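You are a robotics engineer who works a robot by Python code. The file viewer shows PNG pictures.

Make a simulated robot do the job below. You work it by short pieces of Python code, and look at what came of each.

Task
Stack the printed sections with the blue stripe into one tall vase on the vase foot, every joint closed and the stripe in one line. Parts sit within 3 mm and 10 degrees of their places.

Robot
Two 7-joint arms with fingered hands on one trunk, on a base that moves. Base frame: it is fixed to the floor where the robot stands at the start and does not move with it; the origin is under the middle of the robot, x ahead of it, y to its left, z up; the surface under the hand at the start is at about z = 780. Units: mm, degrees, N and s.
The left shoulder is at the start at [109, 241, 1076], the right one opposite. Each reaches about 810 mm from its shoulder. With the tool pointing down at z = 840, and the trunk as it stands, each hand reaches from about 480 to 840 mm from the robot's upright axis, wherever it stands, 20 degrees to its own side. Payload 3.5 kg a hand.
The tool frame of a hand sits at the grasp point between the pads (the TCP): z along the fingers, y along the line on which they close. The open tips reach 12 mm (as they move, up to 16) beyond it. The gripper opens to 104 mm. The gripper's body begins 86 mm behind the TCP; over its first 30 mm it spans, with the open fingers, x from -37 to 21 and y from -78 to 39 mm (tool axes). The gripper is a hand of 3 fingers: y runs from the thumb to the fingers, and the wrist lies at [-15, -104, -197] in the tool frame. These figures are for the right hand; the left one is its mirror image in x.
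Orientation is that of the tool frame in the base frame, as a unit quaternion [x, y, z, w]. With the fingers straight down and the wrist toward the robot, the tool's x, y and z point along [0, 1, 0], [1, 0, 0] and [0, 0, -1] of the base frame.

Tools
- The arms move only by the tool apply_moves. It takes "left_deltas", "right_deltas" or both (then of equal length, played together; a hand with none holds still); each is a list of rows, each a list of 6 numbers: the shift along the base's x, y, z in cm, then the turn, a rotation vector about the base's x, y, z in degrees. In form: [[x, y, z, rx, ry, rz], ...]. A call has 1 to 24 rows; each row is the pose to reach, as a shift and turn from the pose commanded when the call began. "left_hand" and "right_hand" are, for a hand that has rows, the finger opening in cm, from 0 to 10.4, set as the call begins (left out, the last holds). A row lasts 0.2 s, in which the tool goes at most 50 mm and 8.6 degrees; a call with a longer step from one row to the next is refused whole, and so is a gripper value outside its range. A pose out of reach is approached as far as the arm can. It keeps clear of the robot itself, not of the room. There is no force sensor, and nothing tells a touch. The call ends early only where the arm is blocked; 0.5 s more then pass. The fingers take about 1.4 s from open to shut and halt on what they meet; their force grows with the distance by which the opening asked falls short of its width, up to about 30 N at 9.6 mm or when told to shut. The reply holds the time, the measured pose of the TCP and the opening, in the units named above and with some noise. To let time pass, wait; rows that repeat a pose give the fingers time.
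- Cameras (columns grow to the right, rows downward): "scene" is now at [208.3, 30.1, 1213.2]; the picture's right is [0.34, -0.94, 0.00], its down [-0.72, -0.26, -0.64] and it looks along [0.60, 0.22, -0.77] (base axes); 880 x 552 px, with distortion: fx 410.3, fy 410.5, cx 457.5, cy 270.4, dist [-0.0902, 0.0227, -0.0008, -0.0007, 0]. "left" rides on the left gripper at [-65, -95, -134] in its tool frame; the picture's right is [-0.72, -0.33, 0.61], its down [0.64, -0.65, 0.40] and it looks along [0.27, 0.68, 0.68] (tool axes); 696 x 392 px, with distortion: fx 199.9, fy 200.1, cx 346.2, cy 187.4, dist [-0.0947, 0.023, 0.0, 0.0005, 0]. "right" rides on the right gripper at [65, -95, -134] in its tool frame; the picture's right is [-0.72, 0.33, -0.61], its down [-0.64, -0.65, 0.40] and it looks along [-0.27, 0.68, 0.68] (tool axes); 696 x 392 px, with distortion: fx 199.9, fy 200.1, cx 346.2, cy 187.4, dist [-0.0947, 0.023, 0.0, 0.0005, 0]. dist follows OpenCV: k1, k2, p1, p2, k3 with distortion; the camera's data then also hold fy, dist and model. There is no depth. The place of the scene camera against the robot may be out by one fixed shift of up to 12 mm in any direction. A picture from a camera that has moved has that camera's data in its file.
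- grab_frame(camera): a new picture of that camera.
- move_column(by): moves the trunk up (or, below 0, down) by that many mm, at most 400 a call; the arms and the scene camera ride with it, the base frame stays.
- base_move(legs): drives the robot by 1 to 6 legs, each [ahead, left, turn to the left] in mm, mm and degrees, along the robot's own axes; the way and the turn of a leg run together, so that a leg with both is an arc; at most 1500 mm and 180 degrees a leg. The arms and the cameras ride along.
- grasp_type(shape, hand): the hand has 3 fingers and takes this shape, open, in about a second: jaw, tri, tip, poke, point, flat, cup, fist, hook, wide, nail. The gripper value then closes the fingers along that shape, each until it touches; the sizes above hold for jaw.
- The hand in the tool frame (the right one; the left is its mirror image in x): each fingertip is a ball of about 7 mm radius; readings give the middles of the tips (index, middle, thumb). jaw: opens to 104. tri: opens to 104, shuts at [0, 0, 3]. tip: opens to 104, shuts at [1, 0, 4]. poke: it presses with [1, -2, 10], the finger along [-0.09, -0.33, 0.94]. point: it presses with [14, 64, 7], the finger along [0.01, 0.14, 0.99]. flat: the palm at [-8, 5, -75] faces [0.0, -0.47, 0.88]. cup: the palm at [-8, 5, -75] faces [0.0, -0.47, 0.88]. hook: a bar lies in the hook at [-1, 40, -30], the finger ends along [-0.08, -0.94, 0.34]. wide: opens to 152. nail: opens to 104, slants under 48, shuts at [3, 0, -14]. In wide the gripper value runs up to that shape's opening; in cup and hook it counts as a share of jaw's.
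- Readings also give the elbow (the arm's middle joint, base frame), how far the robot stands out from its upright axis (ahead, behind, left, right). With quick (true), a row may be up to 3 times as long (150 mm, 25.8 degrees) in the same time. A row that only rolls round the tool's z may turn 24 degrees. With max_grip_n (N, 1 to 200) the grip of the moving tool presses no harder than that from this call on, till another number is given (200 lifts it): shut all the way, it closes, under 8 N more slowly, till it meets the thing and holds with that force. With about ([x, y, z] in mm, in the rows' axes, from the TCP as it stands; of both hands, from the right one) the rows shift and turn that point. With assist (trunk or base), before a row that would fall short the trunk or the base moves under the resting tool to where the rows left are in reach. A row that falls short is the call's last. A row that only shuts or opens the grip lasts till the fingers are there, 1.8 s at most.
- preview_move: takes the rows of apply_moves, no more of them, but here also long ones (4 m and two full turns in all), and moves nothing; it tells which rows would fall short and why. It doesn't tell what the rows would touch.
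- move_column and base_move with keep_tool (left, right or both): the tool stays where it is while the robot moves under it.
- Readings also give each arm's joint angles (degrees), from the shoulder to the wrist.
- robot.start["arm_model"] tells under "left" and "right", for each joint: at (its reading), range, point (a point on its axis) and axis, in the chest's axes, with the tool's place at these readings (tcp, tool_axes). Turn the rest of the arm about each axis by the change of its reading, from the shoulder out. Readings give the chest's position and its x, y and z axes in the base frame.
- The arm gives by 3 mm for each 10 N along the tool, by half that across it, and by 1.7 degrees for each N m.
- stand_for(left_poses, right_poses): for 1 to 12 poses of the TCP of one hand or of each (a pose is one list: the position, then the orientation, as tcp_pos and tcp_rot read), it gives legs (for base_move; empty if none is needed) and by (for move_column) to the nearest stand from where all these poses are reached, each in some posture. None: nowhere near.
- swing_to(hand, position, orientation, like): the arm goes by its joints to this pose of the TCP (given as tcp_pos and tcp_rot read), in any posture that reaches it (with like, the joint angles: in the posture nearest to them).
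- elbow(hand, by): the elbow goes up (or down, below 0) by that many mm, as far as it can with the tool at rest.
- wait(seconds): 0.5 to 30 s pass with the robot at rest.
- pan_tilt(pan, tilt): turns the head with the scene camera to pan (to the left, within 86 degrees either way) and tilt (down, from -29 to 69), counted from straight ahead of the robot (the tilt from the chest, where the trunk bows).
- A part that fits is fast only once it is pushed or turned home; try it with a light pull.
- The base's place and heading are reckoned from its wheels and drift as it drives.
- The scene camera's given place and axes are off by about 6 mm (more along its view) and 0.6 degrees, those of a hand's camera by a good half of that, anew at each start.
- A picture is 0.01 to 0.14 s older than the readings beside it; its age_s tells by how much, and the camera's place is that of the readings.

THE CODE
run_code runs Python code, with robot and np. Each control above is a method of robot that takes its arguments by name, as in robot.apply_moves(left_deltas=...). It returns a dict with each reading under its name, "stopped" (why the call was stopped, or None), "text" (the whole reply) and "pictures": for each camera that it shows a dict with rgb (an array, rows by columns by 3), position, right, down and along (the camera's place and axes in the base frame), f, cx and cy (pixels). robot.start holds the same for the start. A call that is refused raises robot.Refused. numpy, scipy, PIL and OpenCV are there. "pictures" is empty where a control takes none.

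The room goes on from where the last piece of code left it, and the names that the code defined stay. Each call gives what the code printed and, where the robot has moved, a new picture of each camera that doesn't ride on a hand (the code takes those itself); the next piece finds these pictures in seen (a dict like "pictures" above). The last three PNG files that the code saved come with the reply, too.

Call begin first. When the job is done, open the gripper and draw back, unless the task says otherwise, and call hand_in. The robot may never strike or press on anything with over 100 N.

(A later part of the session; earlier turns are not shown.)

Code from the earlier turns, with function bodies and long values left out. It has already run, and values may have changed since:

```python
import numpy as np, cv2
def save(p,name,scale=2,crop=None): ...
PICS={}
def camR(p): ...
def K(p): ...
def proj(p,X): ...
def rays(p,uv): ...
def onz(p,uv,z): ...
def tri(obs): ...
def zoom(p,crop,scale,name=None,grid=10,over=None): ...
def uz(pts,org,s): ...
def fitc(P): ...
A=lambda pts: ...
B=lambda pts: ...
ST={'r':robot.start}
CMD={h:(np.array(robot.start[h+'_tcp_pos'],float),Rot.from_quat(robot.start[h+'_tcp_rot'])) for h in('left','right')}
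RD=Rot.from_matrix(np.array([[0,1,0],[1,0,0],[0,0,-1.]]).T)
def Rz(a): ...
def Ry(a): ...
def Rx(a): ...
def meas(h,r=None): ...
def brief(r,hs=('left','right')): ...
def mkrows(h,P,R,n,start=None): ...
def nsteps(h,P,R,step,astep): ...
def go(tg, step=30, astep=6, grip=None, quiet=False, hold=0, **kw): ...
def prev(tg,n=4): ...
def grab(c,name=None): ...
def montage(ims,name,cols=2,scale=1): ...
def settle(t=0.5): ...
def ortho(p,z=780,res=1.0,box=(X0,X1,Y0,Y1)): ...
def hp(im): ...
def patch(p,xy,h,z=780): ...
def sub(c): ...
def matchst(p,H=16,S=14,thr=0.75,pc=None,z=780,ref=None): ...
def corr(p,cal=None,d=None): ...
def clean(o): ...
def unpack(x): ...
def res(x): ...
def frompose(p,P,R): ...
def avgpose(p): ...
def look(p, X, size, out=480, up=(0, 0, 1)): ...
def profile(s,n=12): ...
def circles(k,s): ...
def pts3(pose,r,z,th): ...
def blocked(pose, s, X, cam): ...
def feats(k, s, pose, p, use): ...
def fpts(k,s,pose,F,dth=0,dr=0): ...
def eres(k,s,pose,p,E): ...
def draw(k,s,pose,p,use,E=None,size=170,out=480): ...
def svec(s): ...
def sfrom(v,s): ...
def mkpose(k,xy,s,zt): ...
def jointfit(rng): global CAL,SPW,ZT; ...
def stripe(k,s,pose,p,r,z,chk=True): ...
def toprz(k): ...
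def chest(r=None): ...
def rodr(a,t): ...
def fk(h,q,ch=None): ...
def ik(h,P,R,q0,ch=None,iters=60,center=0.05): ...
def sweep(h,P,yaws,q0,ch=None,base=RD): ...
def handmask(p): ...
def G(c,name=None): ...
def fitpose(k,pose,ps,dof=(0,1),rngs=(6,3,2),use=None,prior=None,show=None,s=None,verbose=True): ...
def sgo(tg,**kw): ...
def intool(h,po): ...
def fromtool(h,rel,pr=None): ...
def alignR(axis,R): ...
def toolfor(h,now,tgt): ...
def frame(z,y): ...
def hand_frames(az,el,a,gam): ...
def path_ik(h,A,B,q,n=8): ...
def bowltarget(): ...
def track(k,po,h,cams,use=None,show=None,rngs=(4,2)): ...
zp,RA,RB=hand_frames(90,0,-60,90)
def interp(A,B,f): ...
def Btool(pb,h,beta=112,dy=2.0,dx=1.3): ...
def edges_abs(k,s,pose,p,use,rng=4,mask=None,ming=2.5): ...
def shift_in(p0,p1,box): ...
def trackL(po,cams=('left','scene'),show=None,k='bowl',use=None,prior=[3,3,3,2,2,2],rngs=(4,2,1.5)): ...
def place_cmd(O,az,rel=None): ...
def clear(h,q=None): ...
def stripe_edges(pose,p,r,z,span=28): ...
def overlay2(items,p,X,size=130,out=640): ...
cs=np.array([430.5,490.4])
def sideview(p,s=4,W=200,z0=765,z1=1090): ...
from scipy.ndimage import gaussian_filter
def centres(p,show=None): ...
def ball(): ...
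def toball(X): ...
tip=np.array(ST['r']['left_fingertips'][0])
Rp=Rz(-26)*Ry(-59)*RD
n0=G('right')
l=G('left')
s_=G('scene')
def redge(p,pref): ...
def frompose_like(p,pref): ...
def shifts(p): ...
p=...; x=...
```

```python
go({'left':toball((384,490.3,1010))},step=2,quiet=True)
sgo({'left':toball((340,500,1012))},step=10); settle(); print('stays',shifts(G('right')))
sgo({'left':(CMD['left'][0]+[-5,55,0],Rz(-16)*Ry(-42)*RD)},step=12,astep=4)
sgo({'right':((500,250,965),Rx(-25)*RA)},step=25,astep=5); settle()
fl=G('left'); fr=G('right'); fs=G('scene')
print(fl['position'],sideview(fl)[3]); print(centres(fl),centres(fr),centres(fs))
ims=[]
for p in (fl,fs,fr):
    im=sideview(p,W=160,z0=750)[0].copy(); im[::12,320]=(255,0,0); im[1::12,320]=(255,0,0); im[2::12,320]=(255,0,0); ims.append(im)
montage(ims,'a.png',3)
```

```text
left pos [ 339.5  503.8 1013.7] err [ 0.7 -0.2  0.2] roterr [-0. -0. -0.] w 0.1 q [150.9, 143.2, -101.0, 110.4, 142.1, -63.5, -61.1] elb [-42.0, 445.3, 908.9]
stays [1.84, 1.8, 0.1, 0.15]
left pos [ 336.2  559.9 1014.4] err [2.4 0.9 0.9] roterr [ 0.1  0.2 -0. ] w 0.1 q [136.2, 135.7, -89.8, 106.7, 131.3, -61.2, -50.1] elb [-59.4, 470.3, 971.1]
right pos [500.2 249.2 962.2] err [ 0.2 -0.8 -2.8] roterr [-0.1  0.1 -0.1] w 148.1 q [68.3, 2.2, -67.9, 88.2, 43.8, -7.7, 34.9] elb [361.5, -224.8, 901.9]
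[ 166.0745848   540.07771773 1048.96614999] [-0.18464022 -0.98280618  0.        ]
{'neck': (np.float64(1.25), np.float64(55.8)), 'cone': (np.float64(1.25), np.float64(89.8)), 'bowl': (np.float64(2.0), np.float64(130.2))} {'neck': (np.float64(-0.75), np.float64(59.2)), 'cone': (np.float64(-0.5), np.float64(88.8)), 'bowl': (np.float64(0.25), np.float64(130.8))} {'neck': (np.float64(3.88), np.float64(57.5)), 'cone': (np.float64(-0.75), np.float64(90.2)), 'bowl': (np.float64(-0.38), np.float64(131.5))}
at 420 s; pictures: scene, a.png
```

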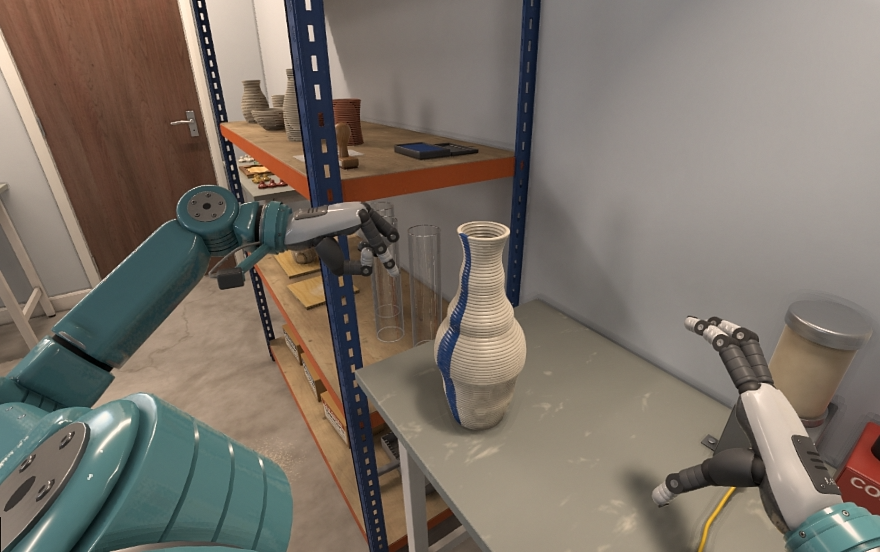

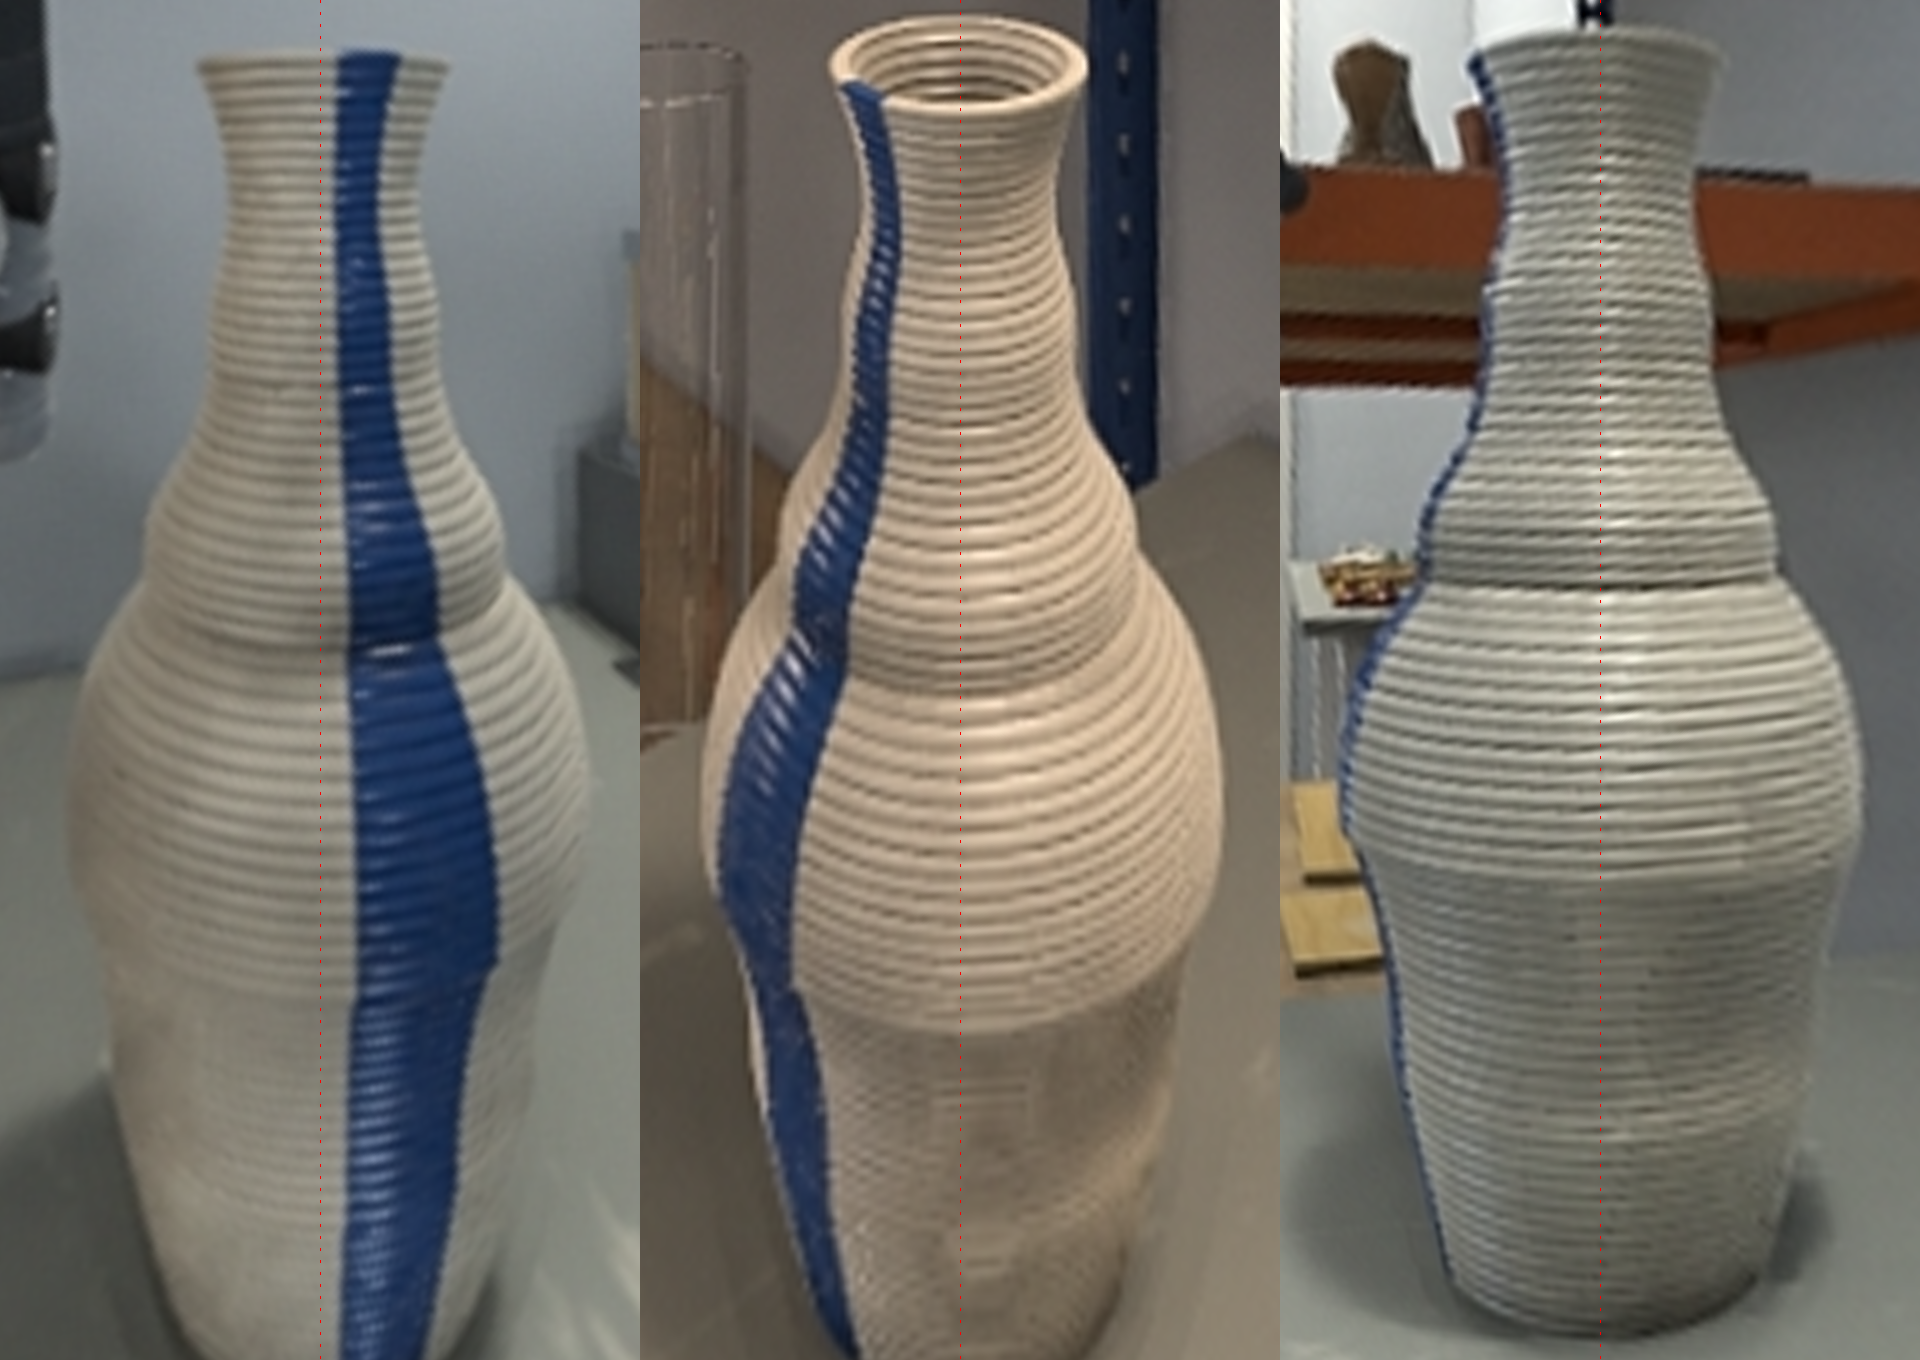

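```python
sgo({'left':((300,520,1060),Rz(-10)*Ry(-20)*RD)},step=15,astep=5)
r=robot.grasp_type(shape='jaw',hand='left'); ST['r']=r
sgo({'left':((255,500,1080),Rz(-10)*Ry(-10)*RD)},step=15,astep=5,grip={'left':104}); print(clear('left'))
sgo({'right':((470,-60,1060),Rz(30)*RD)},step=30,astep=6)
r=robot.grasp_type(shape='jaw',hand='right'); ST['r']=r
sgo({'right':((400,-250,1100),RD)},step=30,astep=6)
r=robot.pan_tilt(pan=-25,tilt=45); ST['r']=r; settle(); e1=G('scene')
r=robot.pan_tilt(pan=35,tilt=35); ST['r']=r; settle(3); e2=G('scene')
montage([look(corr(PICS['sR']),(590,-300,820),300,600),look(e1,(590,-300,820),300,600),look(e2,np.r_[cs,930],360,600)],'a.png',3)
print(ST['r']['left_gripper_width'],ST['r']['right_gripper_width'])
```

```text
left pos [ 298.9  518.  1061.3] err [-1.1 -2.   1.3] roterr [-0.   0.1  0.3] w 0.1 q [113.2, 133.5, -62.9, 117.6, 122.4, -69.0, -21.6] elb [-79.9, 479.2, 1057.7]
left pos [ 255.8  499.  1079.8] err [ 0.8 -1.  -0.2] roterr [-0.1 -0.1 -0.2] w 103.8 q [106.6, 135.1, -50.9, 117.7, 126.0, -81.1, -17.5] elb [-92.6, 469.9, 1086.3]
[312, 283, 193, 271]
right pos [ 470.8  -59.5 1058.6] err [ 0.8  0.5 -1.4] roterr [-0.   0.2 -0. ] w 148.1 q [106.9, 27.6, -54.2, 117.2, 77.0, -101.9, 53.2] elb [387.7, -359.9, 1101.2]
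right pos [ 399.5 -251.1 1100. ] err [-0.5 -1.1  0. ] roterr [ 0.1 -0.1  0.4] w 103.6 q [130.3, 64.2, -62.1, 131.8, 98.4, -106.2, 67.4] elb [246.5, -500.4, 1153.2]
103.8 103.6
at 436 s; pictures: scene, a.png
```

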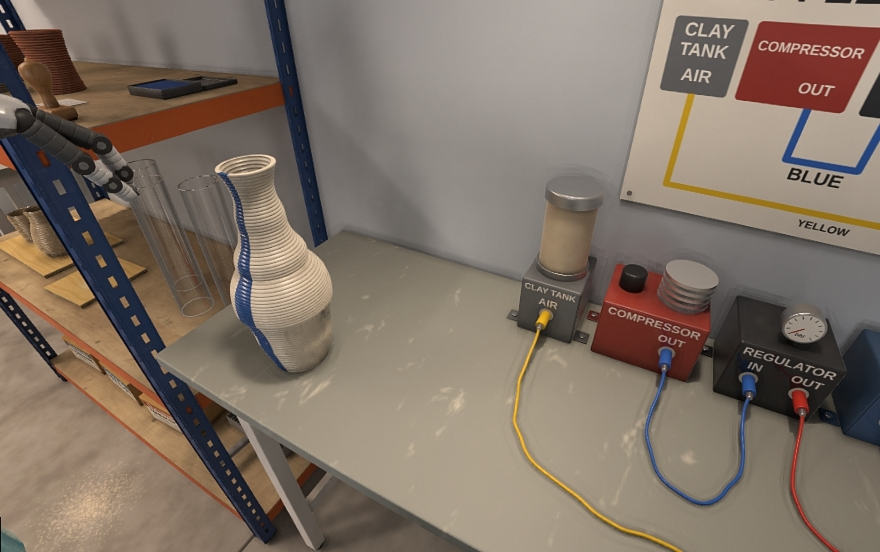

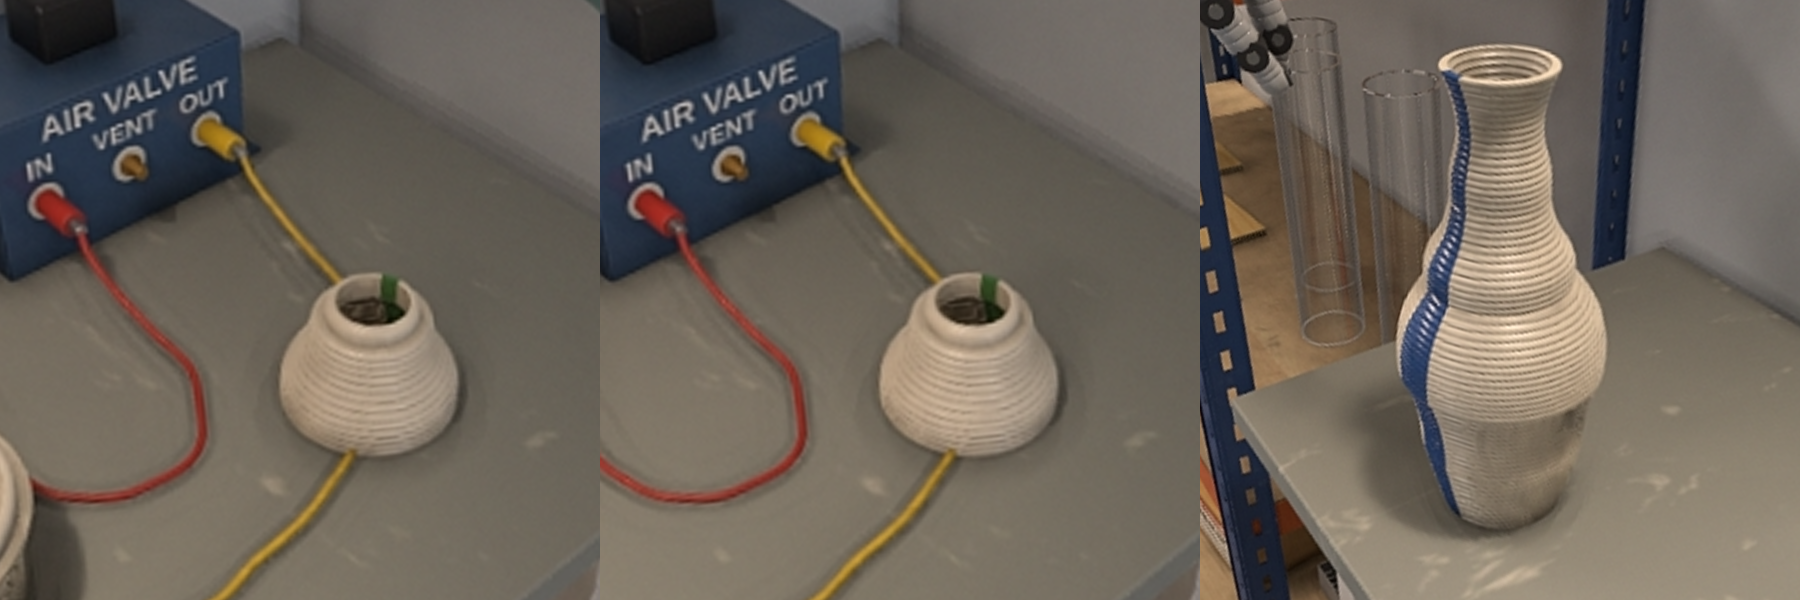

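Request:
hand_in()

```text
Handed in.
```

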